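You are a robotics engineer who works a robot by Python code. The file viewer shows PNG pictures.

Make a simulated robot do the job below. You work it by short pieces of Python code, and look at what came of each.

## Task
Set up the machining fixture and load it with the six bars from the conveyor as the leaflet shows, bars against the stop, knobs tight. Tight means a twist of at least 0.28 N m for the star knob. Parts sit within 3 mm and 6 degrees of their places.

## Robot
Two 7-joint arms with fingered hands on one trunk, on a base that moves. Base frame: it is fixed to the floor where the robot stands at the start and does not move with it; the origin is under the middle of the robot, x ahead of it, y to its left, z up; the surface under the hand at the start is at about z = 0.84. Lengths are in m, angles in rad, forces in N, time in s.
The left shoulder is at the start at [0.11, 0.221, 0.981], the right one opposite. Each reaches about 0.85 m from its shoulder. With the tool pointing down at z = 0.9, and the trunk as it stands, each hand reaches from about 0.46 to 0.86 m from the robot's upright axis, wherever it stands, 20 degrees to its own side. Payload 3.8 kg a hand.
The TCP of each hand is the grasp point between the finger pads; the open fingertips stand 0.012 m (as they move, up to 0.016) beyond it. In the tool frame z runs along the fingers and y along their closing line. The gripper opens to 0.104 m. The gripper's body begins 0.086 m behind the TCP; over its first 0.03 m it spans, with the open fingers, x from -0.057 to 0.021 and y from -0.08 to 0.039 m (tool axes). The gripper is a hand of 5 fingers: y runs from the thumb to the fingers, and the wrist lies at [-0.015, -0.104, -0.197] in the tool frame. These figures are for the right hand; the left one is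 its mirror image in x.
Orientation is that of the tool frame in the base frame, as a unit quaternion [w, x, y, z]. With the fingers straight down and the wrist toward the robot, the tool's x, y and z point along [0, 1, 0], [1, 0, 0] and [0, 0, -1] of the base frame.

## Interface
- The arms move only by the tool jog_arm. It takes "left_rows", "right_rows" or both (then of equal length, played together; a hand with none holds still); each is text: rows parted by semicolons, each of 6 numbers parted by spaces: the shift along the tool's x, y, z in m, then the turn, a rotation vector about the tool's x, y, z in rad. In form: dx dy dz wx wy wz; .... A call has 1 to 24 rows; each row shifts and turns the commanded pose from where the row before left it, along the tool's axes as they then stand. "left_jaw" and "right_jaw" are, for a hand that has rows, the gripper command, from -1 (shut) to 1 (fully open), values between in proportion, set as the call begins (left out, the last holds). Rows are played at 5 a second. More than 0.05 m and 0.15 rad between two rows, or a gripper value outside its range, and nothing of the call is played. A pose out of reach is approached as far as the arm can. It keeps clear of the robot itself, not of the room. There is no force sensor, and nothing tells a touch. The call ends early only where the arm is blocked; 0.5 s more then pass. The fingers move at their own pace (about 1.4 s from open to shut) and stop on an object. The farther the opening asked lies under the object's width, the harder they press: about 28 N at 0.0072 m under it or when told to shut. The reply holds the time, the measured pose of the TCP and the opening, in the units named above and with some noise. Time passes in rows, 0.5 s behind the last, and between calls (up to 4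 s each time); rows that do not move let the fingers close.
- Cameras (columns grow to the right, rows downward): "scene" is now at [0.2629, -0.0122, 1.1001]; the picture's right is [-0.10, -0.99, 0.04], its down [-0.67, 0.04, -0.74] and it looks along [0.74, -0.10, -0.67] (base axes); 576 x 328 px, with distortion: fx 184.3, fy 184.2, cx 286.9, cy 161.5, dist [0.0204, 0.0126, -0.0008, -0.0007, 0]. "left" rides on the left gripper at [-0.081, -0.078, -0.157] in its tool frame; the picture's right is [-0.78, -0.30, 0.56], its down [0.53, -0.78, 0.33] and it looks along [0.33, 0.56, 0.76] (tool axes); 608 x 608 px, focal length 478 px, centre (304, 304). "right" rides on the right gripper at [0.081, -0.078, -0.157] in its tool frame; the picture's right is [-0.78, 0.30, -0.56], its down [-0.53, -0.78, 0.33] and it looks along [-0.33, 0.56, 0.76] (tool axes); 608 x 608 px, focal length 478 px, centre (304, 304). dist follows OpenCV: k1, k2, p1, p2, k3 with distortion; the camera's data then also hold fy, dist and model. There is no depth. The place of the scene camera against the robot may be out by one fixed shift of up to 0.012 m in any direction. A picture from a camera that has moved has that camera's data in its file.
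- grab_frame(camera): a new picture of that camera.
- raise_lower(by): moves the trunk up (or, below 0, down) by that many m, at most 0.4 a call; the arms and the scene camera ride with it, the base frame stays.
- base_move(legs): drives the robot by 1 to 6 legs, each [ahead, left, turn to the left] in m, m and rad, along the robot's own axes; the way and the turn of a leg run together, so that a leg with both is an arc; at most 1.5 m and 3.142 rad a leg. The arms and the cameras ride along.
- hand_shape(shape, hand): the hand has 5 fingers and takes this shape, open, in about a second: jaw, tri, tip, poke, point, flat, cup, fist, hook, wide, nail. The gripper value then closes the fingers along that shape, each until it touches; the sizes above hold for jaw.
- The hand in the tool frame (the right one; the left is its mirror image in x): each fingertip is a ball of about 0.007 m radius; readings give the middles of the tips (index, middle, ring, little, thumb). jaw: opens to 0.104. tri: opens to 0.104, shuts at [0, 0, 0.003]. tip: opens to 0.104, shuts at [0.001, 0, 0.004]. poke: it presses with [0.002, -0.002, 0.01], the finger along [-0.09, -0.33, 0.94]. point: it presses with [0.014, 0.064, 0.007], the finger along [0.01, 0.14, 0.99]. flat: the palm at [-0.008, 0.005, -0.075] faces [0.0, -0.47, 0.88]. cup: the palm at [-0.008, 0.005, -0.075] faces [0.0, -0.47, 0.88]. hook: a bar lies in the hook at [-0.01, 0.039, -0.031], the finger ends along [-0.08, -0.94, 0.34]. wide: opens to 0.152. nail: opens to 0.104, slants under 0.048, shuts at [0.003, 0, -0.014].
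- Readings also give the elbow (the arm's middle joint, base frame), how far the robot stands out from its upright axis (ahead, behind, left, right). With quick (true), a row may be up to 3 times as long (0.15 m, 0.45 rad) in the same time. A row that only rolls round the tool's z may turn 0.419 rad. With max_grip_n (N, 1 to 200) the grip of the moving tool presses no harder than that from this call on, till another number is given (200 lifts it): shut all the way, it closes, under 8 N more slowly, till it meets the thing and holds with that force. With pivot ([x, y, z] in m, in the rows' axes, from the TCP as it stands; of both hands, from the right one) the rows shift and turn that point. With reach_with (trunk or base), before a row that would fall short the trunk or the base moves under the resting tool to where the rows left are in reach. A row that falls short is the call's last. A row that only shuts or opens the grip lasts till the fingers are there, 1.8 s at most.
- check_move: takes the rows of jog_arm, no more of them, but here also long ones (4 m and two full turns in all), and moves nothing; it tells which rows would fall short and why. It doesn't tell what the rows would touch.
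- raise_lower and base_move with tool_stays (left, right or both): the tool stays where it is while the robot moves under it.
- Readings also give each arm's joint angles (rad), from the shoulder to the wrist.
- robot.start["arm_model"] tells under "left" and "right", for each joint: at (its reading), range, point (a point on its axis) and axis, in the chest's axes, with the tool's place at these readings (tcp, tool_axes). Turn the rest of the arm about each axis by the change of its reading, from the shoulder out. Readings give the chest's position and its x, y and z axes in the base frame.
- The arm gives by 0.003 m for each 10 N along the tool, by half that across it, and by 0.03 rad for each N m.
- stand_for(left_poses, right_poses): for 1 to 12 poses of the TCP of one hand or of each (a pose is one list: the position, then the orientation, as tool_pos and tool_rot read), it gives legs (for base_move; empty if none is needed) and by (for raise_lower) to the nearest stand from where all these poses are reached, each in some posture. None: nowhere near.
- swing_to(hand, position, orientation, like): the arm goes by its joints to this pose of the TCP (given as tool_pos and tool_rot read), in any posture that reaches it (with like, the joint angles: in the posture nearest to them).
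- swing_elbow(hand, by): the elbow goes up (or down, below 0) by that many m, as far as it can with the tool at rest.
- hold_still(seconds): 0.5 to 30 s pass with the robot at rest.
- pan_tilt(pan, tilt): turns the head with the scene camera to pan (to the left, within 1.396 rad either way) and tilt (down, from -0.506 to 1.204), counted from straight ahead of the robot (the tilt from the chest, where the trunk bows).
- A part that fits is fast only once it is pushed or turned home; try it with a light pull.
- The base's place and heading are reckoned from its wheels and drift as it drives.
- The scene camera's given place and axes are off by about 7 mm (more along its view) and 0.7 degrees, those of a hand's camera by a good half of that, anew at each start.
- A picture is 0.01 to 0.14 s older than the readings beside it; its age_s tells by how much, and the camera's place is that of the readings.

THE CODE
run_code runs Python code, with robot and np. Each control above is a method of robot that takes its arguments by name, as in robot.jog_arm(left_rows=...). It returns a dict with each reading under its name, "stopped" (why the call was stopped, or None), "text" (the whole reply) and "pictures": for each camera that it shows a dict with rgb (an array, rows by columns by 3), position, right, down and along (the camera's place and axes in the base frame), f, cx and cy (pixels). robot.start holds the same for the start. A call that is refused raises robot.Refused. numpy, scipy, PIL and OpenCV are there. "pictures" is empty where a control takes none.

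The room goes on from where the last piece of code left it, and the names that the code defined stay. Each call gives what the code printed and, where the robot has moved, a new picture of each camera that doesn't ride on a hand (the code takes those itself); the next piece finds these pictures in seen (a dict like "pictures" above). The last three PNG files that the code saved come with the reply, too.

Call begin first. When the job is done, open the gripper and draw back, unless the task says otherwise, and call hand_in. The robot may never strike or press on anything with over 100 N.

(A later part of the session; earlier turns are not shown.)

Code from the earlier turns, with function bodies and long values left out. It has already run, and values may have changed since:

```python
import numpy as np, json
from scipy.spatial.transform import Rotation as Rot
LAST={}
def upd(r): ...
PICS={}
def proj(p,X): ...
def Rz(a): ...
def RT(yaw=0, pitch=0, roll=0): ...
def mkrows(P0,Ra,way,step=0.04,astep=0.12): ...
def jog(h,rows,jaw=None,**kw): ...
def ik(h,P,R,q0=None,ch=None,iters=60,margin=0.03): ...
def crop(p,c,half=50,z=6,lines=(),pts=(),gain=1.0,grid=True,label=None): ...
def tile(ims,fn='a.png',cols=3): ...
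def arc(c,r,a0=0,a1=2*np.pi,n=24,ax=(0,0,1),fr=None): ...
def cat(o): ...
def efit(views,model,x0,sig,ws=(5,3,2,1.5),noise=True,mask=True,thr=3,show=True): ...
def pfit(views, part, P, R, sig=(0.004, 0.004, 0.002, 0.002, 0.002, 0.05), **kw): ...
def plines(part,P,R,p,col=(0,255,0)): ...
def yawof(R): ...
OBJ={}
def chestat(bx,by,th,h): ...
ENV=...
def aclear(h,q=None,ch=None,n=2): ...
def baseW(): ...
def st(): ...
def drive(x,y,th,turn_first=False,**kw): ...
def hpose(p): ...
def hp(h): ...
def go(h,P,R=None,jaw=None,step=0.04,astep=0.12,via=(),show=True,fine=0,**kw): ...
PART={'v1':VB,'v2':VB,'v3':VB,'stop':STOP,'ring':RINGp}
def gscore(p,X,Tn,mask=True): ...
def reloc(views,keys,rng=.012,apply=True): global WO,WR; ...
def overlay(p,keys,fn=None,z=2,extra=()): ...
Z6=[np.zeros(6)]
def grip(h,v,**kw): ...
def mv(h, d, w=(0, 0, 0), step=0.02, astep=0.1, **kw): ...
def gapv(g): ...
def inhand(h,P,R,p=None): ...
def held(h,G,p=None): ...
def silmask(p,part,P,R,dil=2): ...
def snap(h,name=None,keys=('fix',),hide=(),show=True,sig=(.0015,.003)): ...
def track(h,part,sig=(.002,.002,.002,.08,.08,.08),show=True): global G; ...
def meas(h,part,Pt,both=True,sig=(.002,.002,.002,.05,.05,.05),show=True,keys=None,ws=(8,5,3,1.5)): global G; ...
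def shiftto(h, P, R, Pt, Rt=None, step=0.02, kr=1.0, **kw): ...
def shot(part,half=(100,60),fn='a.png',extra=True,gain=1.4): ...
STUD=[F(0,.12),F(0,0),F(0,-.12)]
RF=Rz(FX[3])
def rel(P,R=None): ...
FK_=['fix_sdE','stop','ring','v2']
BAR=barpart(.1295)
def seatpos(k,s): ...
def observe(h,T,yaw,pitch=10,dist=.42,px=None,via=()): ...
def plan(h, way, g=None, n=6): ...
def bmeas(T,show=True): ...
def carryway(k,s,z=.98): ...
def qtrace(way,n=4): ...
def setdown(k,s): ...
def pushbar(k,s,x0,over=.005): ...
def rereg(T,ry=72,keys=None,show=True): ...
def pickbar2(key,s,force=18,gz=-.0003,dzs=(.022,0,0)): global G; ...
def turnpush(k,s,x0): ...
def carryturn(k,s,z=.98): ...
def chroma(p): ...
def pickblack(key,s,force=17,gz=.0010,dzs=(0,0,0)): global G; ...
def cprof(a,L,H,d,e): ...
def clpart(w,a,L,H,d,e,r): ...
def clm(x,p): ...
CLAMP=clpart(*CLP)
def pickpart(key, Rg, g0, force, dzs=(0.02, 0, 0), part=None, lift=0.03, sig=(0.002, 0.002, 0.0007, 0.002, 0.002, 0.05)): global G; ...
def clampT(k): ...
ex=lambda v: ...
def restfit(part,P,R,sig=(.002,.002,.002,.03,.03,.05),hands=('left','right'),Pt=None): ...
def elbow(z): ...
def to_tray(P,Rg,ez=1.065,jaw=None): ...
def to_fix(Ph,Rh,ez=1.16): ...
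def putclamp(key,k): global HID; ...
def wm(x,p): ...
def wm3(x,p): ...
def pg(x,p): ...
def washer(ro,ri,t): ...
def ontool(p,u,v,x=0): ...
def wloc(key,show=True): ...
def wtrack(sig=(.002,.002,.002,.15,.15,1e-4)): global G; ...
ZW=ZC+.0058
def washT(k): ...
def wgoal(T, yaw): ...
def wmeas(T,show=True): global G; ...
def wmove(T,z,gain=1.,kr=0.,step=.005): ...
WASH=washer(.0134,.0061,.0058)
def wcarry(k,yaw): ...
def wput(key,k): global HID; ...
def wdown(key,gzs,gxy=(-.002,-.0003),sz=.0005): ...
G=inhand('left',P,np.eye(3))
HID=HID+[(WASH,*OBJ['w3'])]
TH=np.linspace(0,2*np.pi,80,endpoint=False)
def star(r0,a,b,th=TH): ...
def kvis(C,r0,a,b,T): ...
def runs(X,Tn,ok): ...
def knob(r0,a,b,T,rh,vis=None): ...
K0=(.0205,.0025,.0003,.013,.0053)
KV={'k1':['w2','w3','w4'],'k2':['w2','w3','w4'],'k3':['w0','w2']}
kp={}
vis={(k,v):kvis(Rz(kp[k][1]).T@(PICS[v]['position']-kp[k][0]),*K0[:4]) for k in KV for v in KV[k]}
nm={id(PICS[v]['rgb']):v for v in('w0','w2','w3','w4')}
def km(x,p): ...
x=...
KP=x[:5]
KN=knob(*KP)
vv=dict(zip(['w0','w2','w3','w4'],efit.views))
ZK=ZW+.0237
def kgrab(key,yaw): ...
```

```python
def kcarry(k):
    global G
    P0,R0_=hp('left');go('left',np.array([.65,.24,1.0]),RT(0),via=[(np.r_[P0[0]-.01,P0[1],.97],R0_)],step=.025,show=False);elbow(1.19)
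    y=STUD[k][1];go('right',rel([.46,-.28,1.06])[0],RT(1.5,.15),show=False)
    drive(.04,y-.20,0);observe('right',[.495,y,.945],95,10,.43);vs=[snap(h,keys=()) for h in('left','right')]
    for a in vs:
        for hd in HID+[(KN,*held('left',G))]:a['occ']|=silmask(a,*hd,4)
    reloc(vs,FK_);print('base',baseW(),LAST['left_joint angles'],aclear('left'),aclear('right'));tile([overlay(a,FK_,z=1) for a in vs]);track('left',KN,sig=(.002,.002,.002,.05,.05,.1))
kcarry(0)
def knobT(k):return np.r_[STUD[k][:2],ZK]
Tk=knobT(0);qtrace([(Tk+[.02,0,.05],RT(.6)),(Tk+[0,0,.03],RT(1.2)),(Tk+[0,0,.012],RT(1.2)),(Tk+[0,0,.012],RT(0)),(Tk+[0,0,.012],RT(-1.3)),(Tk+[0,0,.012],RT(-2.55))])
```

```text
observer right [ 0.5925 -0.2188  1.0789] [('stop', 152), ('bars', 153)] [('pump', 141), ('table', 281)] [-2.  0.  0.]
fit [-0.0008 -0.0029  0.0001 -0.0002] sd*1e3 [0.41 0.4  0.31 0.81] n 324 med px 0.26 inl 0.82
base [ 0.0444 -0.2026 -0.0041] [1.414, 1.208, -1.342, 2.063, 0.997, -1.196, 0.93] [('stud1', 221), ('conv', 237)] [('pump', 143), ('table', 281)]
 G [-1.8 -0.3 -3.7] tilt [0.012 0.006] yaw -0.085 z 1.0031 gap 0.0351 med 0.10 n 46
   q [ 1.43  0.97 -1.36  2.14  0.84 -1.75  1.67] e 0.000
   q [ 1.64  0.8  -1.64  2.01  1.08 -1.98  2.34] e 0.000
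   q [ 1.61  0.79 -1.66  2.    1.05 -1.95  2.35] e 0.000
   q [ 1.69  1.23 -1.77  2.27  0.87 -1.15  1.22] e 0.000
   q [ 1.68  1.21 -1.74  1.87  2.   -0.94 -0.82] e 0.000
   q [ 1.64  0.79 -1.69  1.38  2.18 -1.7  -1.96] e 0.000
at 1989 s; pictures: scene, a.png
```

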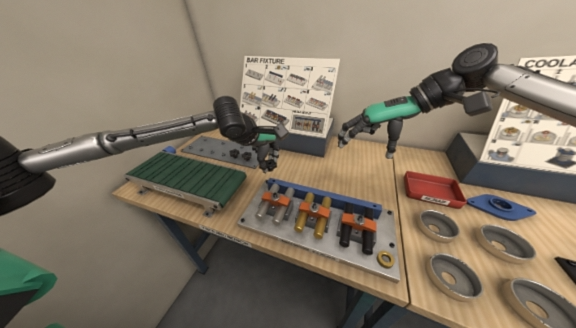

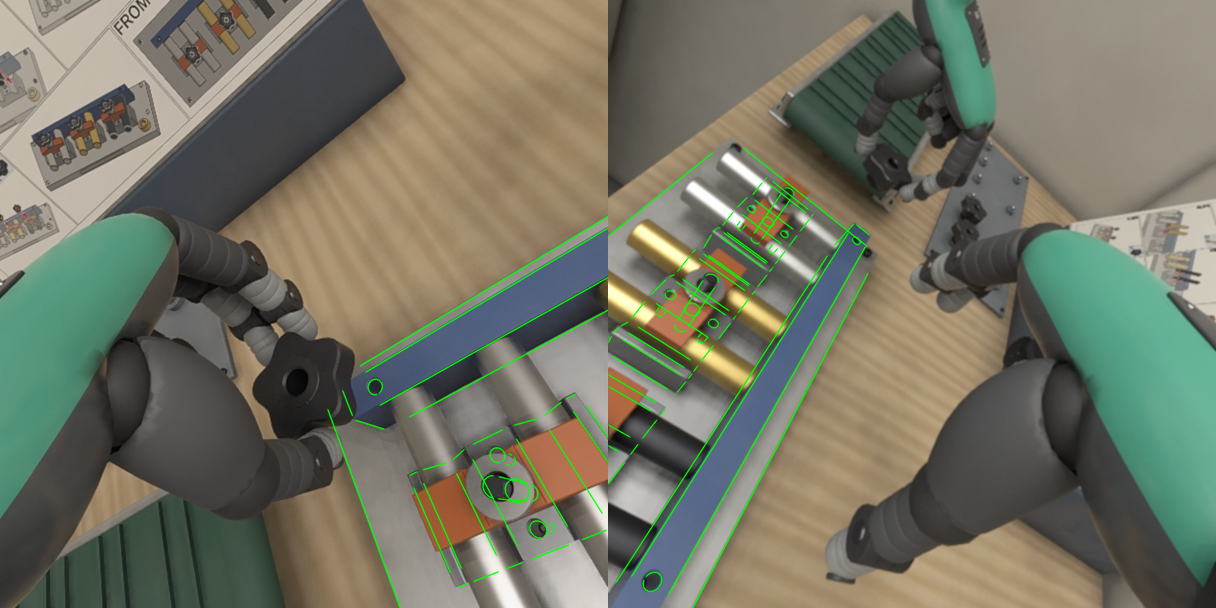

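```python
go('right',hp('right')[0]+[0,-.02,-.01],None,jaw=gapv(.04),show=False)
def kgoal(T,yaw):return wgoal(T,yaw)
def kmeas(T,show=True,**kw):
    P,R=meas('left',KN,T,sig=(.002,.002,.002,.05,.05,.08),ws=(8,5,3,1.5),show=False,**kw)
    if show:print(' off',np.round((P-T)*1e3,1),'tilt',np.round(R[:2,2],3),'yaw %.3f'%yawof(R),'G',np.round(G[0]*1e3,1),'gap',LAST['left_finger_gap'],'med %.2f n %d'%(np.median(np.abs(efit.r)),len(efit.r)))
    return P,R
def kmove(T,z,gain=1.,kr=0.,step=.005):
    P,R=meas.last[:2];Pb=P-R[:,2]*.0237*(1-kr);Tt=np.r_[P[:2]+gain*(T-Pb)[:2],T[2]+z];shiftto('left',P,R,Tt,None,step=step,kr=kr);return kmeas(T)
def kover(k,yaw=1.05):
    Tk=knobT(k);Ph,Rh=kgoal(Tk+[0,0,.026],yaw);go('left',Ph,Rh,via=[(Ph+[.02,0,.02],RT(yaw*.6))],step=.02);P,R=kmeas(Tk)
    P,R=kmove(Tk,.0155,kr=.8)
    for i in range(4):
        if np.linalg.norm((P-R[:,2]*.0237-Tk)[:2])<.0006 and np.hypot(*R[:2,2])<.025:break
        P,R=kmove(Tk,.0148,kr=.5)
    return P,R
P,R=kover(0);shot(KN,(100,60))
```

```text
left at [0.4934 0.0003 0.973 ] err [-0.4 -1.  -0.8] [-0.05 -0.24  0.24] gap 0.0335 q [1.417, 0.834, -1.44, 2.075, 0.874, -2.016, 2.15] [('stud2', 196), ('stud1', 202)]
 off [-1.6 -0.5 27.1] tilt [-0.034  0.022] yaw 0.960 G [-1.2 -0.6 -4.3] gap 0.0335 med 0.25 n 70
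 off [ 1.  -0.7 16.2] tilt [ 0.013 -0.02 ] yaw 0.985 G [-2.2 -1.5 -5.4] gap 0.0345 med 0.25 n 60
 off [ 0.1 -1.1 14.9] tilt [0.025 0.004] yaw 0.984 G [-2.3 -1.4 -5.5] gap 0.0345 med 0.25 n 59
 off [ 0.7 -0.4 14.5] tilt [-0.016 -0.01 ] yaw 0.984 G [-2.3 -1.6 -5.6] gap 0.0349 med 0.25 n 64
 off [-0.8 -1.  14.8] tilt [-0.     0.001] yaw 0.993 G [-2.5 -1.9 -5.9] gap 0.0349 med 0.30 n 65
 off [ 0.1  0.9 14.6] tilt [-0.027 -0.002] yaw 0.976 G [-2.2 -1.6 -5.4] gap 0.0349 med 0.30 n 63
at 1999 s; pictures: scene, a.png
```

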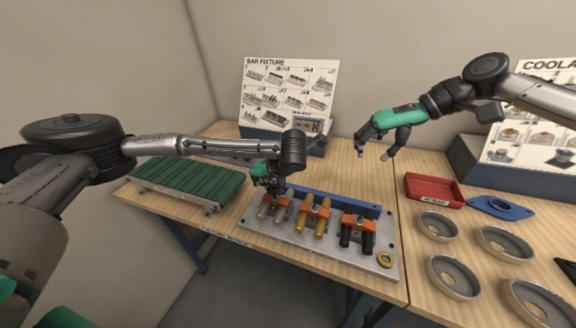

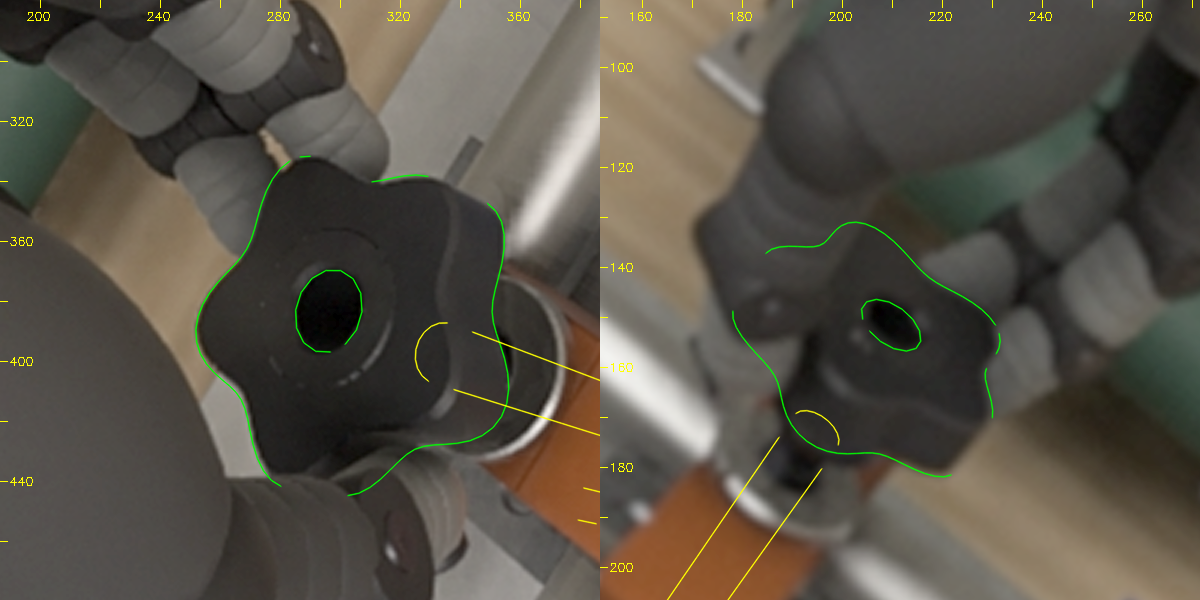

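```python
upd(robot.swing_elbow(hand='left',by=.035));print(LAST['left_joint angles']);P,R=kmeas(Tk)
P,R=kmove(Tk,.0135,kr=.4)
for z in(.011,.0085,.006,.0035):
    P,R=kmove(Tk,z,gain=.6);print('   want',z,'hand z %.4f'%hpose(meas.last[2][0])[0][2])
    if P[2]-Tk[2]>z+.0017:break
shot(KN,(100,60))
```

```text
[1.731, 0.819, -1.819, 2.053, 1.051, -1.824, 2.269]
 off [ 0.   0.6 15. ] tilt [-0.014 -0.002] yaw 0.989 G [-2.4 -1.8 -5.8] gap 0.0349 med 0.29 n 62
 off [-0.5  0.7 13.6] tilt [-0.001 -0.002] yaw 0.978 G [-2.1 -1.4 -5.1] gap 0.0349 med 0.19 n 61
 off [-0.  -0.2 10.9] tilt [0.002 0.007] yaw 0.968 G [-2.6 -1.9 -5.9] gap 0.0349 med 0.27 n 72
   want 0.011 hand z 0.9566
 off [-0.6 -0.4  8.5] tilt [0.   0.01] yaw 0.975 G [-2.4 -1.9 -5.5] gap 0.035 med 0.23 n 75
   want 0.0085 hand z 0.9545
 off [-0.7  0.1  7.6] tilt [-0.016  0.004] yaw 0.965 G [-2.1 -1.9 -5.3] gap 0.0351 med 0.33 n 73
   want 0.006 hand z 0.9539
 off [-0.6 -0.   7.6] tilt [-0.05 -0.  ] yaw 0.950 G [-1.6 -1.8 -6. ] gap 0.0356 med 0.29 n 74
   want 0.0035 hand z 0.9531
at 2003 s; pictures: scene, a.png
```

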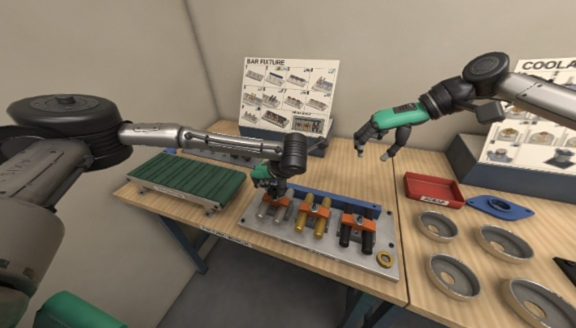

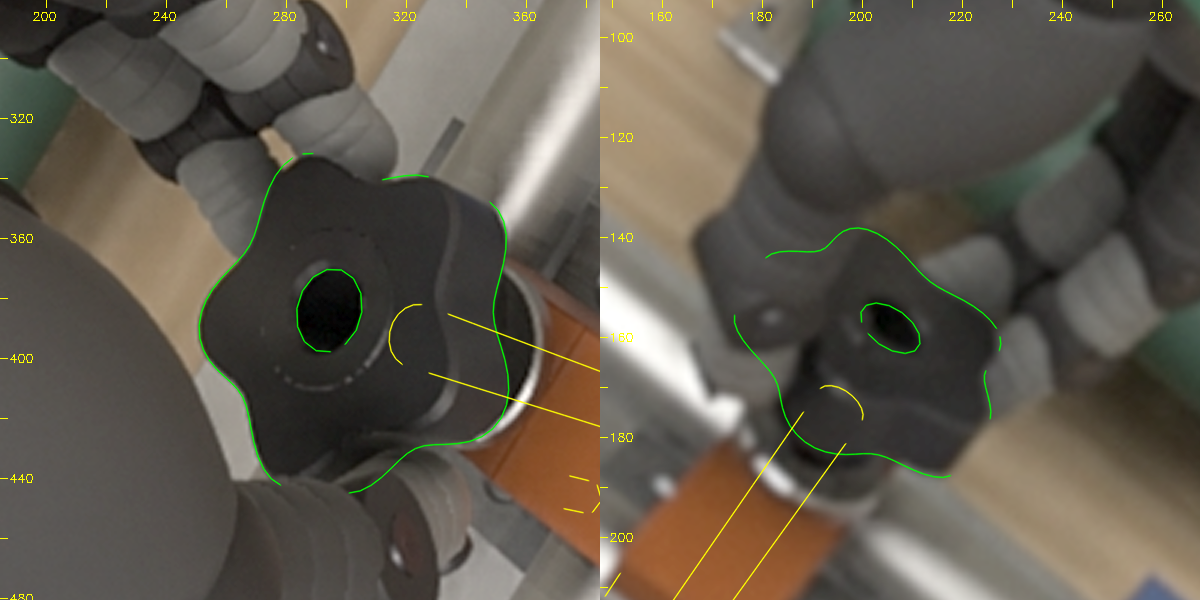

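```python
def turn(ang,dz=0.,C=None,astep=.12,**kw):
    # turn the hand about the vertical through C (world), sinking by dz
    P,R=hp('left');C=np.r_[C[:2],P[2]];n=max(1,int(np.ceil(abs(ang)/astep)))
    way=[(C+Rz(ang*t)@(P-C)+[0,0,dz*t],Rz(ang*t)@R) for t in np.arange(1,n+1)/n]
    return jog('left',mkrows(P,R,way,.02,astep+.01),**kw)
def kaxis():
    # the knob's axis in the hand's own (unrefined) frame
    P,R=hp('left');return P+R@G[0]
mv('left',[0,0,.002],step=.004);P,R=kmeas(Tk);print(hpose(meas.last[2][0])[0][2])
for a in(-1.2,-1.2,-1.1):
    r=turn(a,-.0003,kaxis());P,R=kmeas(Tk);print('   hand',hpose(meas.last[2][0])[0],'yaw %.2f'%yawof(hp('left')[1]),r.get('stopped'),LAST['left_joint angles'])
shot(KN,(100,60))
```

```text
off [-0.6 -0.2  7.9] tilt [-0.068  0.001] yaw 0.944 G [-1.8 -2.1 -6.3] gap 0.0355 med 0.20 n 69
0.9532182181868774
 off [-0.4 -0.1  7.5] tilt [0.002 0.023] yaw -0.218 G [-2.2 -2.2 -6.7] gap 0.0355 med 0.41 n 98
   hand [0.4974 0.0019 0.9524] yaw 1.42 None [1.815, 1.237, -1.946, 2.248, 0.873, -1.009, 1.093]
 off [0.2 0.2 6.6] tilt [0.029 0.004] yaw -1.419 G [-2.3 -1.9 -6.4] gap 0.0356 med 0.21 n 60
   hand [ 0.4984 -0.001   0.9518] yaw 0.22 None [1.78, 1.194, -1.881, 1.855, 2.063, -0.887, -0.923]
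 off [-0.8 -0.2  7.1] tilt [-0.024 -0.002] yaw -2.521 G [-2.2 -1.4 -6.1] gap 0.0356 med 0.30 n 66
   hand [ 0.4949 -0.0029  0.9525] yaw -0.87 None [1.677, 0.812, -1.792, 1.393, 2.258, -1.574, -1.937]
at 2010 s; pictures: scene, a.png
```

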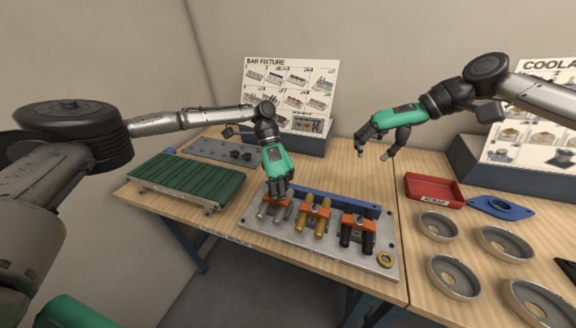

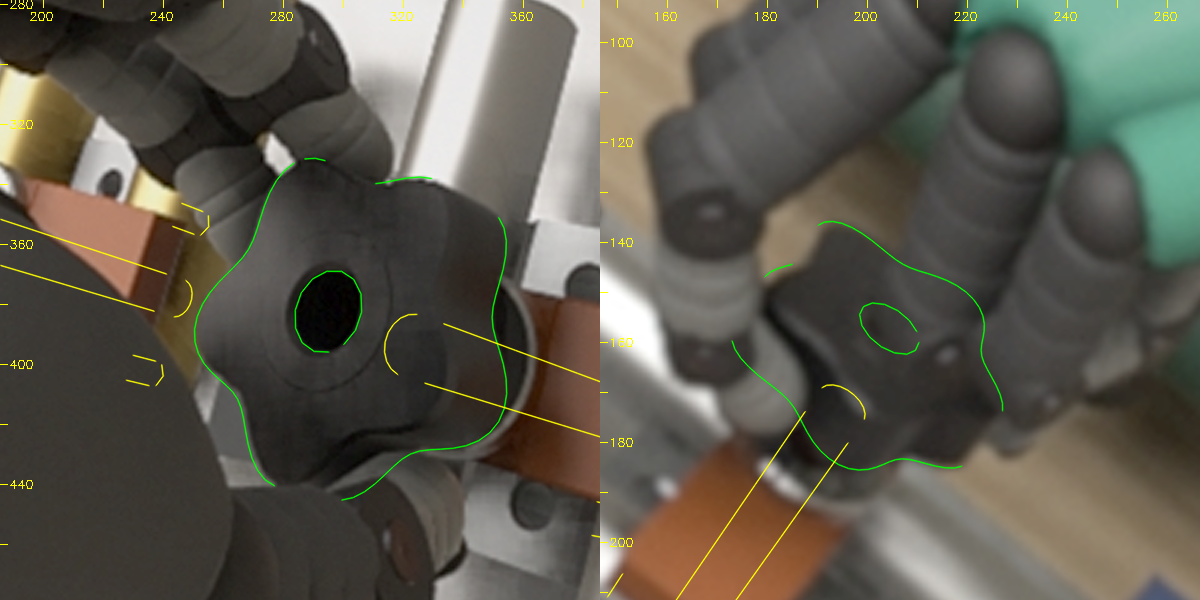

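```python
for i in range(3):
    mv('left',[0,0,.002],step=.004);P,R=kmeas(Tk);print('   hand z %.4f'%hpose(meas.last[2][0])[0][2],LAST['left_fingertips'][0],LAST['left_fingertips'][4])
```

```text
off [-0.8 -0.   7. ] tilt [-0.026 -0.011] yaw -2.535 G [-2.5 -1.5 -6.3] gap 0.0356 med 0.22 n 61
   hand z 0.9522 [-0.0083, 0.0238, 0.0036] [0.0016, -0.0267, 0.0015]
 off [-1.  -0.1  6.8] tilt [-0.025  0.002] yaw -2.530 G [-2.3 -1.5 -5.4] gap 0.0358 med 0.26 n 58
   hand z 0.9529 [-0.0083, 0.0238, 0.0036] [0.0016, -0.0267, 0.0015]
 off [-0.7 -0.1  6.8] tilt [-0.035 -0.005] yaw -2.529 G [-2.5 -1.5 -5.5] gap 0.0354 med 0.28 n 61
   hand z 0.9530 [-0.0083, 0.0238, 0.0036] [0.0016, -0.0267, 0.0015]
at 2012 s; pictures: scene
```

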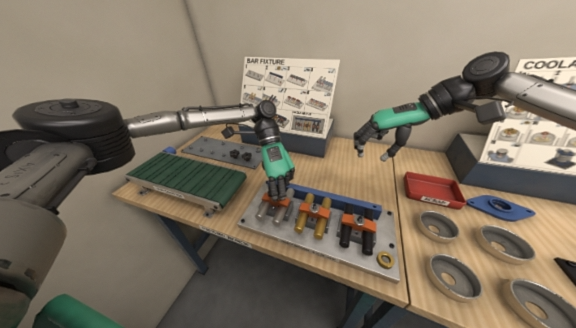

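```python
grip('left',gapv(.06),max_grip_n=200);print('hand',hp('left')[0])
P,R=restfit(KN,meas.last[0],meas.last[1],Pt=Tk);print(hpose(meas.last[2][0])[0]);shot(KN,(100,60))
```

```text
gap 0.0598 [[-0.0084, 0.0374, 0.0041], [0.0085, 0.0372, 0.0043], [0.0247, -0.0064, -0.0556], [0.0361, -0.0082, -0.0628], [0.0015, -0.039, 0.0032]]
hand [ 0.4952 -0.004   0.9545]
 rest off [-0.8 -0.4  6.6] tilt [-0.047 -0.002] yaw -2.515 med 0.28 n 101
[ 0.4945 -0.0045  0.9553]
at 2013 s; pictures: scene, a.png
```

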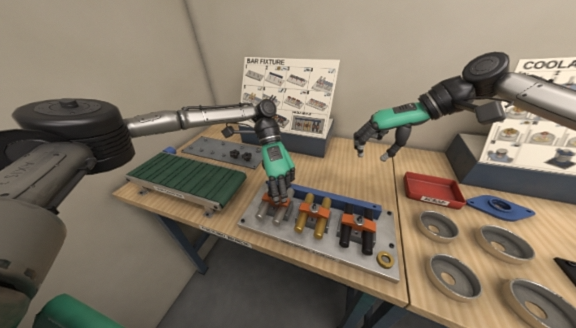

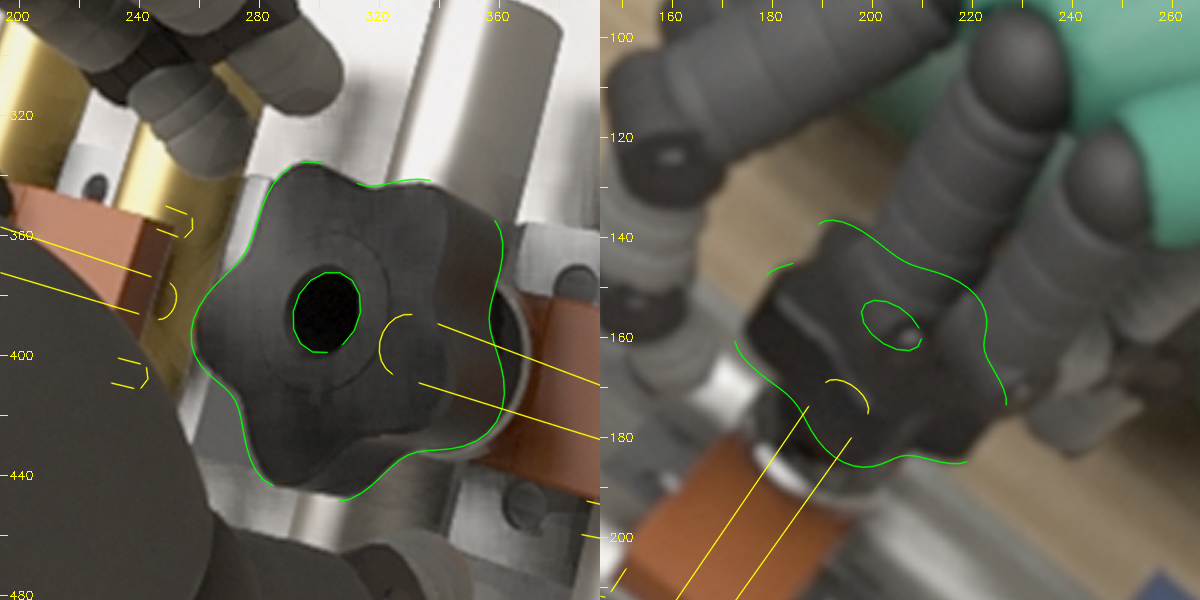

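```python
def hyaw(R):return np.arctan2(R[1,1],R[0,1])
def wrap(a,m=2*np.pi):return (a+m/2)%m-m/2
def kfit(k,z,yaw,both=True,coarse=True):
    # knob on its stud: height and angle
    T=knobT(k)+[0,0,z];hd=[(KN,T,Rz(yaw))]+HID;vs=[snap(h,keys=FK_,hide=hd,show=False) for h in(('left','right') if both else('left',))]
    if coarse:
        v=vs[0];best=None
        for a in yaw+np.arange(-.6,.63,.06):
            X,Tn=cat(KN(Rz(a).T@(v['position']-T)));sc=gscore(v,X@Rz(a).T+T,Tn@Rz(a).T,v['occ'])
            if best is None or sc>best[0]:best=(sc,a)
        yaw=best[1]
    P,R=pfit(vs,KN,T,Rz(yaw),sig=(.0008,.0008,.002,.02,.02,.06),ws=(7,4,2.5,1.5),noise=False,show=False);meas.last=(P,R,vs)
    return P[2]-ZK,yaw+wrap(yawof(R)-yaw),P,vs[0]
KS={}
def regrip(k,ytop=1.3,force=10):
    z,ky=KS[k];Ph,Rh=hp('left');y0=hyaw(Rh);y0=y0-2*np.pi*(y0>2.2)
    yt=ky+np.floor((ytop-ky)/(2*np.pi/5))*2*np.pi/5;C=Ph+Rh@KG
    if abs(yt-y0)>.02:turn(yt-y0,0,C,astep=.14)
    for i in range(2):
        z,ky,P,v=kfit(k,z,ky,coarse=False);Pv,Rv=hpose(v);Rg=RT(yt);e=P-Rg@KG-Pv;w=Rot.from_matrix(Rg@Rv.T).as_rotvec()
        if np.linalg.norm(e)<.0011 and np.linalg.norm(w)<.015:break
        if np.linalg.norm(e)>.008:raise Exception('far %s'%e)
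        mv('left',e,w,step=.006)
    jog('left',Z6,jaw=-1,max_grip_n=force);KS[k]=(z,ky);return yt
KG=np.array([0,-.0012,-.0035])
def stroke(k,ang=-3.77,force=10,pitch=.0014):
    yt=regrip(k,force=force);z,ky=KS[k];Ph,Rh=hp('left');r=turn(ang,ang/(2*np.pi)*pitch,Ph+Rh@KG,astep=.13)
    g_=LAST['left_finger_gap'];jog('left',Z6,jaw=gapv(.060),max_grip_n=200)
    z1,k1,P,v=kfit(k,z+ang/(2*np.pi)*pitch,ky+ang);KS[k]=(z1,k1);slip=k1-ky-ang
    print(' stroke from %.2f: z %.1f -> %.1f  slip %.3f gap %.4f med %.2f n %d'%(yt,z*1e3,z1*1e3,slip,g_,np.median(np.abs(efit.r)),len(efit.r)),r.get('stopped'),np.round((P-knobT(k))[:2]*1e3,1));return z1,slip
KS[0]=(.0066,-2.515)
for i in range(3):
    z,slip=stroke(0)
    if abs(slip)>.15:break
shot(KN,(100,60))
```

```text
Traceback (most recent call last):
  File "code253", line 33, in <module>
    z,slip=stroke(0)
           ~~~~~~^^^
  File "code253", line 29, in stroke
    z1,k1,P,v=kfit(k,z+ang/(2*np.pi)*pitch,ky+ang);KS[k]=(z1,k1);slip=k1-ky-ang
              ~~~~^^^^^^^^^^^^^^^^^^^^^^^^^^^^^^^^
  File "code253", line 9, in kfit
    X,Tn=cat(KN(Rz(a).T@(v['position']-T)));sc=gscore(v,X@Rz(a).T+T,Tn@Rz(a).T,v['occ'])
                                               ~~~~~~^^^^^^^^^^^^^^^^^^^^^^^^^^^^^^^^^^^
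  File "code37", line 18, in gscore
    if mask and p['cam'] in HM: g=g*(HM[p['cam']][u[:,1],u[:,0]]==0)
       ^^^^
ValueError: The truth value of an array with more than one element is ambiguous. Use a.any() or a.all()
at 2030 s; pictures: scene
```

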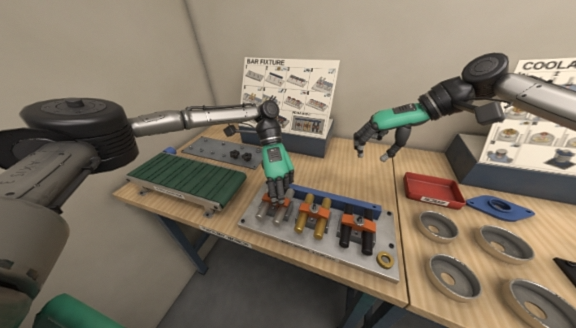

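```python
def kfit(k,z,yaw,both=True,coarse=True):
    T=knobT(k)+[0,0,z];hd=[(KN,T,Rz(yaw))]+HID;vs=[snap(h,keys=FK_,hide=hd,show=False) for h in(('left','right') if both else('left',))]
    if coarse:
        v=vs[0];best=None
        for a in yaw+np.arange(-.6,.63,.06):
            X,Tn=cat(KN(Rz(a).T@(v['position']-T)));X=X@Rz(a).T+T;Tn=Tn@Rz(a).T;u=np.clip(proj(v,X).astype(int),0,607);ok=v['occ'][u[:,1],u[:,0]]==0
            sc=gscore(v,X[ok],Tn[ok],False)
            if best is None or sc>best[0]:best=(sc,a)
        yaw=best[1]
    P,R=pfit(vs,KN,T,Rz(yaw),sig=(.0008,.0008,.002,.02,.02,.06),ws=(7,4,2.5,1.5),noise=False,show=False);meas.last=(P,R,vs)
    return P[2]-ZK,yaw+wrap(yawof(R)-yaw),P,vs[0]
print(KS)
z,ky,P,v=kfit(0,.0058,KS[0][1]-3.77);print(z,ky,ky-KS[0][1]+3.77,P-knobT(0));KS[0]=(z,ky)
for i in range(3):
    z,slip=stroke(0)
    if abs(slip)>.15:break
shot(KN,(100,60))
```

```text
{0: (np.float64(0.006473070703796657), np.float64(-2.542184682769081))}
0.005255701873224772 -6.303459257483804 0.008725425285276867 [-0.0004  0.0002  0.0053]
 stroke from 1.24: z 5.4 -> 4.6  slip 0.088 gap 0.0366 med 0.32 n 104 None [-0.7 -0. ]
 stroke from 0.06: z 4.7 -> 4.0  slip 0.071 gap 0.0343 med 0.26 n 127 None [-0.6 -0.1]
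 stroke from 0.15: z 4.3 -> 3.5  slip 0.060 gap 0.0350 med 0.27 n 143 None [-0.7 -0.5]
at 2081 s; pictures: scene, a.png
```

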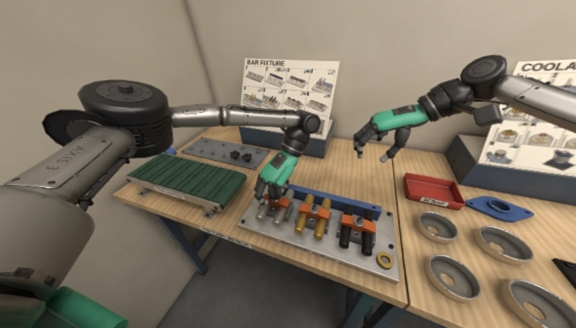

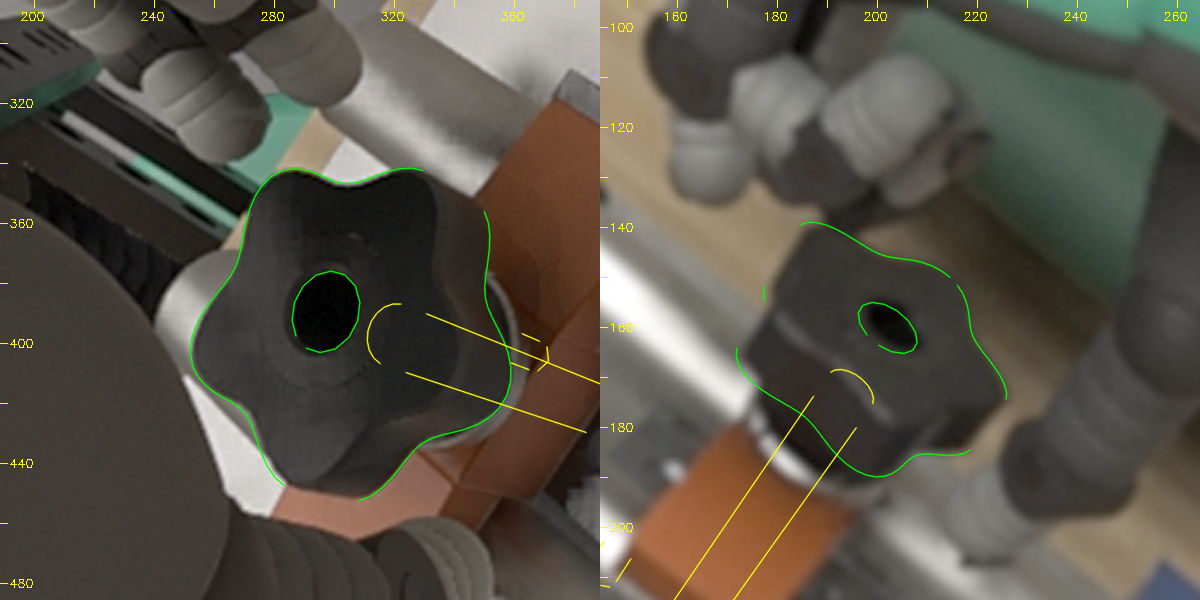

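```python
def stroke(k,ang=-3.77,force=10,pitch=.00125):
    yt=regrip(k,ytop=1.5,force=force);z,ky=KS[k];Ph,Rh=hp('left');r=turn(ang,ang/(2*np.pi)*pitch,Ph+Rh@KG,astep=.13)
    g_=LAST['left_finger_gap'];jog('left',Z6,jaw=gapv(.060),max_grip_n=200)
    z1,k1,P,v=kfit(k,z+ang/(2*np.pi)*pitch,ky+ang);KS[k]=(z1,k1);slip=k1-ky-ang
    print(' stroke from %.2f: z %.1f -> %.1f  slip %.3f gap %.4f med %.2f n %d'%(yt,z*1e3,z1*1e3,slip,g_,np.median(np.abs(efit.r)),len(efit.r)),r.get('stopped'),np.round((P-knobT(k))[:2]*1e3,1));return z1,slip
for i in range(4):
    z,slip=stroke(0)
    if abs(slip)>.16 or z<.0012:break
shot(KN,(100,60))
```

```text
stroke from 1.48: z 2.3 -> 2.0  slip 0.001 gap 0.0349 med 0.35 n 102 None [-0.2  0.1]
 stroke from 1.48: z 1.6 -> 1.6  slip 0.080 gap 0.0350 med 0.33 n 103 None [-0.3 -0.1]
 stroke from 0.31: z 1.2 -> 1.4  slip -0.058 gap 0.0234 med 0.31 n 136 None [-0.9 -0.3]
 stroke from 0.26: z 1.0 -> 1.3  slip -0.073 gap 0.0116 med 0.20 n 94 None [-0.9 -0.1]
at 2153 s; pictures: scene, a.png
```

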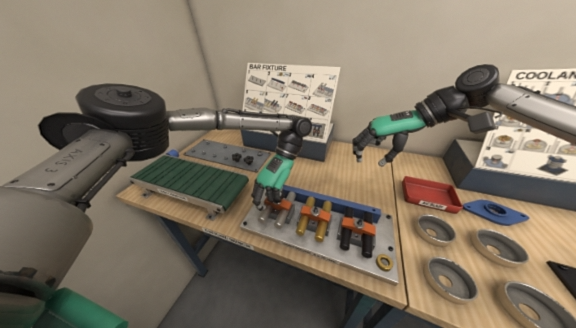

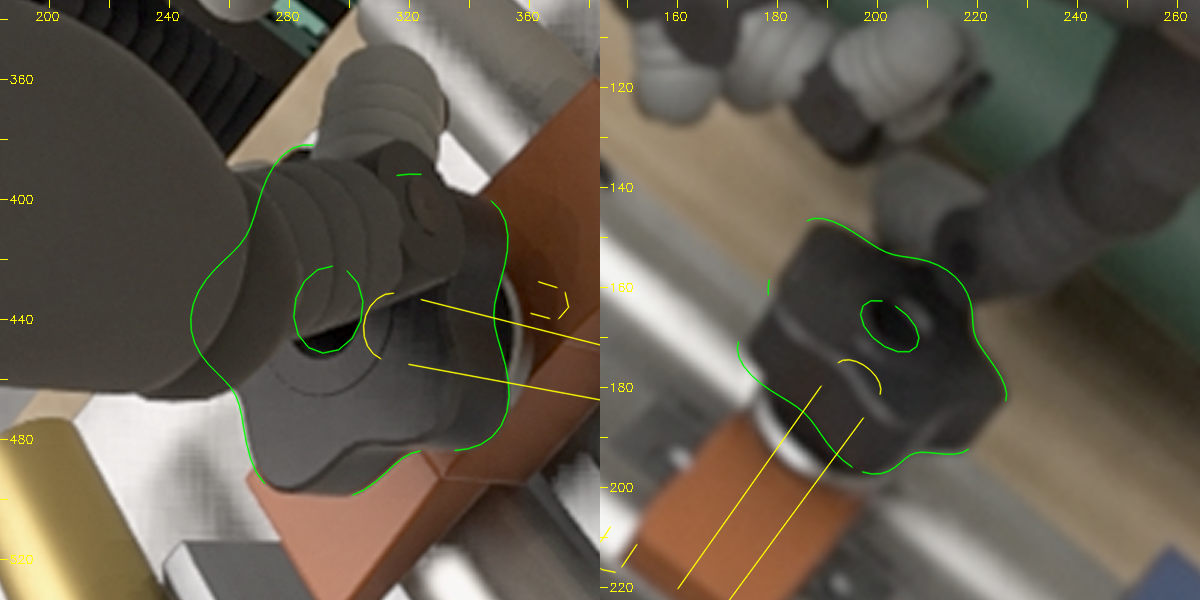

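```python
st();print(LAST['left_fingertips'],LAST['left_finger_gap']);v=meas.last[2][0];Ph,Rh=hpose(v);print(Ph,Rh,inhand('left',meas.last[0],meas.last[1],v)[0])
print([Ph+Rh@np.array(t)-knobT(0) for t in LAST['left_fingertips']])
tile([v['rgb'],meas.last[2][1]['rgb']])
```

```text
left [0.4816 0.0138 0.9497] z [-0.0071  0.0042 -1.    ] gap 0.0548 q [1.747, 0.581, -1.958, 1.384, 1.979, -1.878, -2.735] elb [0.332  0.1587 1.2358] [('stud1', 179), ('stud2', 189)] [('stud1', 9), ('bars', 29)]
right [ 0.5872 -0.2322  1.0729] z [-0.0078  0.1679 -0.9858] gap 0.0402 q [1.534, 0.506, -1.311, 1.175, 2.105, -1.292, -1.066] elb [ 0.3377 -0.542   1.2014] [('pump', 148), ('table', 287)] [('stud3', 148), ('bars', 151)]
base [ 0.0445 -0.2024 -0.0041] chest [ 0.028  -0.1989  1.2243] pitch 0.065 trunk [-0.294, 0.162] out [0.623, 0.383, 0.441, 0.408] t 2152.8
[[-0.0081, 0.0366, 0.0038], [0.0095, 0.0381, 0.0037], [0.0242, -0.0065, -0.056], [0.0359, -0.0091, -0.0614], [-0.011, -0.0006, -0.0062]] 0.0548
[0.48   0.0145 0.9515] [[-0.3511 -0.9363 -0.0076]
 [-0.9363  0.3511  0.0036]
 [-0.0007  0.0084 -1.    ]] [ 0.0085 -0.0186 -0.0015]
[array([-0.0468,  0.0349, -0.0035]), array([-0.0543,  0.0189, -0.0034]), array([-0.0173, -0.0107,  0.0559]), array([-0.0189, -0.0226,  0.0613]), array([-0.0108,  0.0245,  0.0062])]
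at 2153 s; pictures: a.png
```

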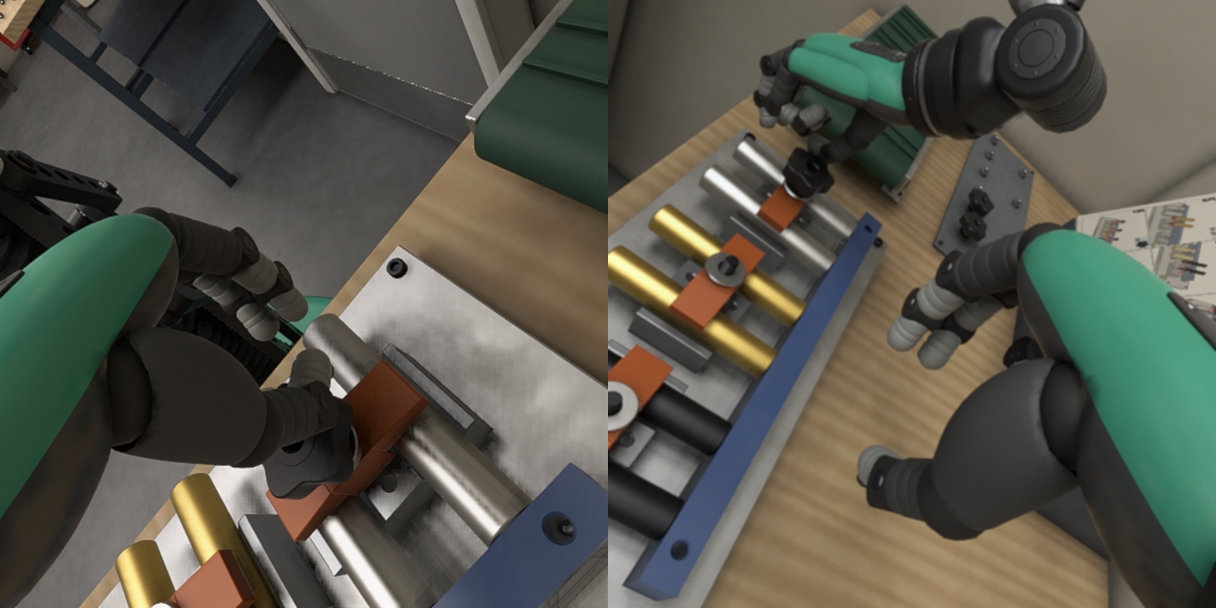

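```python
mv('left',[0,.008,.004],step=.004);mv('left',[0,0,.035],step=.008);print(LAST['left_fingertips'],hp('left')[0])
P,R=hp('left');turn(2.4,0,P,astep=.14);go('left',knobT(0)+[-.005,0,.045],RT(-.9),show=True)
z,ky,P,v=kfit(0,.0012,KS[0][1]);KS[0]=(z,ky);print(z,ky,P-knobT(0))
def checkblock(k,vs,show=True):
    ck=['c3','c2','c1'][k];hid=[(KN,knobT(k),np.eye(3)),(WASH,washT(k),np.eye(3))]
    ws=[]
    for v in vs:
        v=dict(v);v['occ']=v['occ'].copy()
        for hd in hid:v['occ']|=silmask(v,*hd,3)
        ws.append(v)
    P,R=pfit(ws,CLAMP,clampT(k),RF,sig=(.002,.002,.001,.02,.02,.06),ws=(9,6,4,2.5,1.5),noise=False,show=False)
    print(' clamp',k,np.round((P-clampT(k))*1e3,1),'tilt',np.round(R[:2,2],3),'yaw %.1f deg'%np.degrees(yawof(R)-yawof(RF)),'med %.2f n %d'%(np.median(np.abs(efit.r)),len(efit.r)));cl=(P,R)
    for v in ws:v['occ']|=silmask(v,CLAMP,P,R,3)
    for s in(1,-1):
        P,R=pfit(ws,BAR,seatpos(k,s),RF,sig=(.003,.001,.001,1e-4,.01,.01),ws=(6,4,2.5,1.5),noise=False,show=False)
        print('  bar',s,np.round((P-seatpos(k,s))*1e3,1),np.round(R[:,0],3),'n',len(efit.r))
    return cl
vs=meas.last[2];cl=checkblock(0,vs)
tile([crop(v,knobT(0)-[0,0,.02],hf,600//(2*hf),plines(KN,*meas.last[:2],v)+plines(CLAMP,*cl,v,(255,255,0)),gain=1.4) for v,hf in zip(vs,(150,75))])
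```

```text
[[-0.0081, 0.0366, 0.0038], [0.0095, 0.0381, 0.0037], [0.0242, -0.0065, -0.056], [0.0359, -0.0091, -0.0614], [-0.0002, -0.0384, 0.0028]] [0.4917 0.009  0.9884]
left at [ 0.4896 -0.0001  0.9961] err [-0.7 -0.2 -0.4] [ 0.18  0.37 -0.02] gap 0.0603 q [2.025, 1.288, -2.049, 2.066, 1.733, -0.792, -0.204] [('stud1', 231), ('conv', 239)]
0.0013601165626903056 -32.48776423525074 [-0.0005 -0.0001  0.0014]
 clamp 0 [ 0.1 -0.3  1. ] tilt [ 0.012 -0.015] yaw -0.2 deg med 0.18 n 97
  bar 1 [ 0.9  0.  -0. ] [ 1.    -0.003 -0.007] n 45
  bar -1 [0.4 0.2 0.2] [ 1.    -0.004 -0.002] n 59
at 2161 s; pictures: scene, a.png
```

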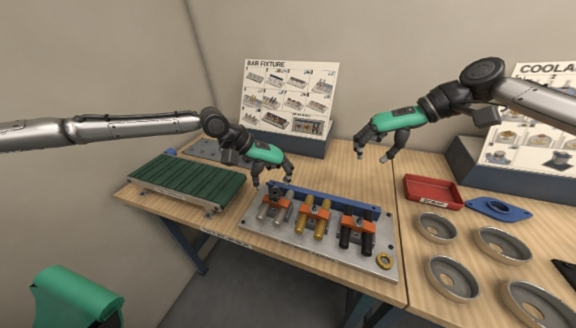

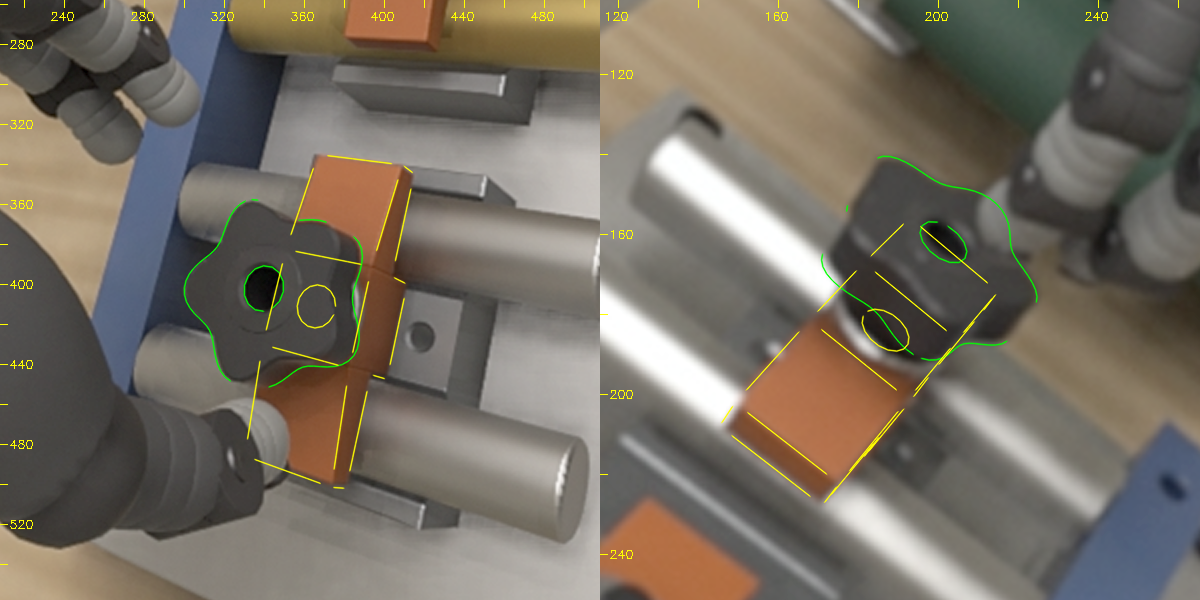

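```python
def hand_ang(k,n=2):
    # hand yaw and knob yaw from the left camera, refined on the fixture
    z,ky=KS[k];o=[]
    for i in range(n):
        T=knobT(k)+[0,0,z];v=snap('left',keys=FK_,hide=[(KN,T,Rz(ky))]+HID,show=False);P,R=pfit([v],KN,T,Rz(ky),sig=(.0008,.0008,.001,.02,.02,.08),ws=(9,6,4,2.5,1.5),noise=False,show=False)
        ky=ky+wrap(yawof(R)-ky);o.append([hyaw(hpose(v)[1]),hyaw(v['raw_hp'][1]),ky,*hpose(v)[0]])
    KS[k]=(z,ky);return np.mean(o,0)
ky=KS[0][1];yt=ky+np.floor((.3-ky)/(2*np.pi/5))*2*np.pi/5;print('grip yaw',yt)
go('left',knobT(0)+[0,0,.03],RT(yt),show=False);go('left',knobT(0)+[0,0,.0013]-RT(yt)@KG,RT(yt),step=.008)
for i in range(3):jog('left',Z6);print(np.round(hand_ang(0),4))
regrip(0,ytop=yt+.3,force=22);a0=hand_ang(0);print('gripped',np.round(a0,4),LAST['left_fingertips']);cmd=a0[0]
for i in range(5):
    Ph,Rh=hp('left');turn(-.06,0,Ph+Rh@KG,astep=.03);cmd-=.06;a=hand_ang(0);f=np.round(np.array(LAST['left_fingertips'])[[0,1,4]]*1e3,1)
    print('lag %.4f raw %.4f knob %.3f hand-knob %.3f'%(a[0]-cmd,a[1]-a0[1]-(cmd-a0[0]),a[2]-a0[2],a[0]-a0[0]-a[2]+a0[2]),np.round(a[3:]*1e3-a0[3:]*1e3,1),f.tolist())
```

```text
grip yaw 0.18479936208311187
left at [0.4946 0.0012 0.9497] err [-1.9  0.9  0.4] [-0.25  0.03  0.06] gap 0.0603 q [1.932, 1.11, -2.101, 2.257, 0.815, -1.183, 1.548] [('stud1', 186), ('bars', 196)]
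[  0.1861   0.1857 -32.4793   0.4941   0.001    0.9498]
[  0.186    0.1858 -32.4802   0.4942   0.001    0.9499]
[  0.186    0.1859 -32.4823   0.4941   0.0011   0.95  ]
gripped [  0.1859   0.1867 -32.476    0.4961  -0.0001   0.9483] [[-0.0087, 0.0242, 0.0041], [0.0085, 0.0237, 0.005], [0.025, -0.0071, -0.0606], [0.0358, -0.0079, -0.0654], [0.0002, -0.0259, 0.0029]]
lag 0.0011 raw -0.0000 knob 0.003 hand-knob -0.062 [0.2 0.2 0.2] [[-8.7, 24.2, 4.1], [9.7, 24.1, 3.8], [-0.7, -25.7, 3.5]]
lag 0.0054 raw 0.0040 knob 0.004 hand-knob -0.119 [ 0.1 -0.1  0.2] [[-9.6, 23.1, 4.3], [9.7, 24.1, 3.8], [-1.8, -25.4, 2.9]]
lag 0.0115 raw 0.0113 knob 0.016 hand-knob -0.185 [0.2 0.  0.3] [[-9.6, 23.1, 4.3], [10.3, 22.8, 3.8], [-3.0, -26.2, 2.8]]
lag 0.0194 raw 0.0184 knob 0.011 hand-knob -0.232 [0.2 0.1 0.3] [[-9.6, 23.1, 4.3], [10.3, 22.8, 3.8], [-3.0, -26.2, 2.8]]
lag 0.0197 raw 0.0191 knob -0.001 hand-knob -0.280 [ 0.1 -0.6  0.3] [[-9.6, 23.1, 4.3], [10.3, 22.8, 3.8], [-3.0, -26.2, 2.8]]
at 2172 s; pictures: scene
```

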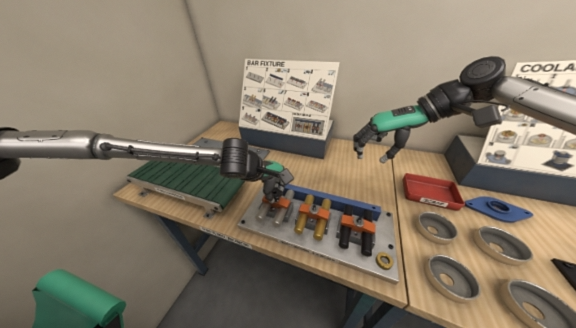

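```python
a=hand_ang(0,3);jog('left',Z6,jaw=gapv(.06),max_grip_n=200);jog('left',Z6);b=hand_ang(0,3)
print('spring-back %.4f rad -> %.2f N m'%(a[0]-b[0],(a[0]-b[0])/.03),'raw %.4f'%(a[1]-b[1]),'knob',a[2]-a0[2],b[2]-a0[2],np.round((b[3:]-a[3:])*1e3,1))
```

```text
spring-back 0.0162 rad -> 0.54 N m raw 0.0165 knob -0.002939661856537157 -0.011265837758415387 [ 0.3  0.3 -0.3]
at 2174 s; pictures: scene
```

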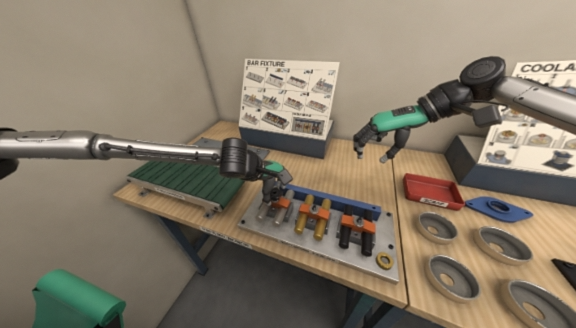

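```python
mv('left',[0,0,.045],step=.012);OBJ['k3']=(knobT(0)+[0,0,.0013],Rz(KS[0][1]));HID=HID+[(KN,*OBJ['k3'])]
ENV['knob0']=([.471,-.024,.92],[.519,.024,.954]);MID=np.array([.62,.15,1.0])
def to_tray(P,Rg,ez=1.065,jaw=None):
    P0,R0_=hp('left');go('left',MID,RT(0),via=[(np.r_[P0[:2],max(P0[2],1.01)],R0_)],step=.035,show=False,jaw=jaw);elbow(ez)
    way=[(np.r_[P[0]-.02,P[1]-.02,max(P[2],.975)],Rg),(P,Rg)];plan('left',way+[(P-[0,0,.043],Rg)],g=.058);go('left',*way[-1],via=way[:-1],step=.03)
def kgrab(key,yaw,ez=1.12):
    P,R=OBJ[key];Rg=RT(yaw);to_tray(P+[0,0,.04],Rg,ez=ez,jaw=gapv(.058))
    P,R=pickpart(key,Rg,(0,-.001,-.003),11,dzs=(.018,0,0),sig=(.002,.002,.0007,.002,.002,.04))
    P,R,p1=track('left',KN,sig=(.002,.002,.002,.05,.05,.1));mv('left',[0,0,.025],step=.005);P,R,p=track('left',KN,sig=(.002,.002,.002,.05,.05,.1));print(LAST['left_fingertips'])
    tile([crop(p1,(300,385),100,3,gain=2),crop(p,(300,385),100,3,plines(KN,P,R,p),gain=2)])
kgrab('k2',yawof(OBJ['k2'][1]))
```

```text
plan q [ 1.07  0.7  -0.68  0.71  0.8  -0.9   0.21] err 0.0000 [('table', 23), ('conv', 62), ('stand', 72), ('leaf', 74)] | every row is in reach
left at [0.7039 0.2913 0.9204] err [-2.7 -2.1 -0.7] [-0.09  0.18  0.45] gap 0.0577 q [1.08, 0.75, -0.654, 0.831, 0.78, -1.011, 0.264] [('conv', 153), ('table', 212)]
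  at [0.705  0.2955 0.8807] yaw 0.348 med 0.13 n 86 move [  2.1   4.6 -24.7]
  at [0.7064 0.2953 0.8821] yaw 0.348 med 0.12 n 87 move [ -0.3  -1.1 -18.3]
  at [0.7063 0.2951 0.8818] yaw 0.348 med 0.13 n 65 move [-0.2 -0.6  1. ]
gap 0.0376 [[-0.009, 0.0253, 0.0042], [0.0087, 0.0242, 0.0032], [0.0249, -0.0066, -0.0578], [0.0357, -0.0082, -0.0637], [-0.0005, -0.0279, 0.0033]]
 G [-0.7 -0.8 -3.7] tilt [ 0.009 -0.018] yaw 0.325 z 0.8824 gap 0.0376 med 0.10 n 47
 G [-0.4 -1.  -3.6] tilt [ 0.021 -0.014] yaw 0.320 z 0.9078 gap 0.0364 med 0.12 n 43
[[-0.0082, 0.0243, 0.0041], [0.0092, 0.0227, 0.0038], [0.0245, -0.004, -0.0664], [0.0373, -0.0051, -0.0718], [-0.0005, -0.0279, 0.0033]]
at 2187 s; pictures: scene, a.png
```

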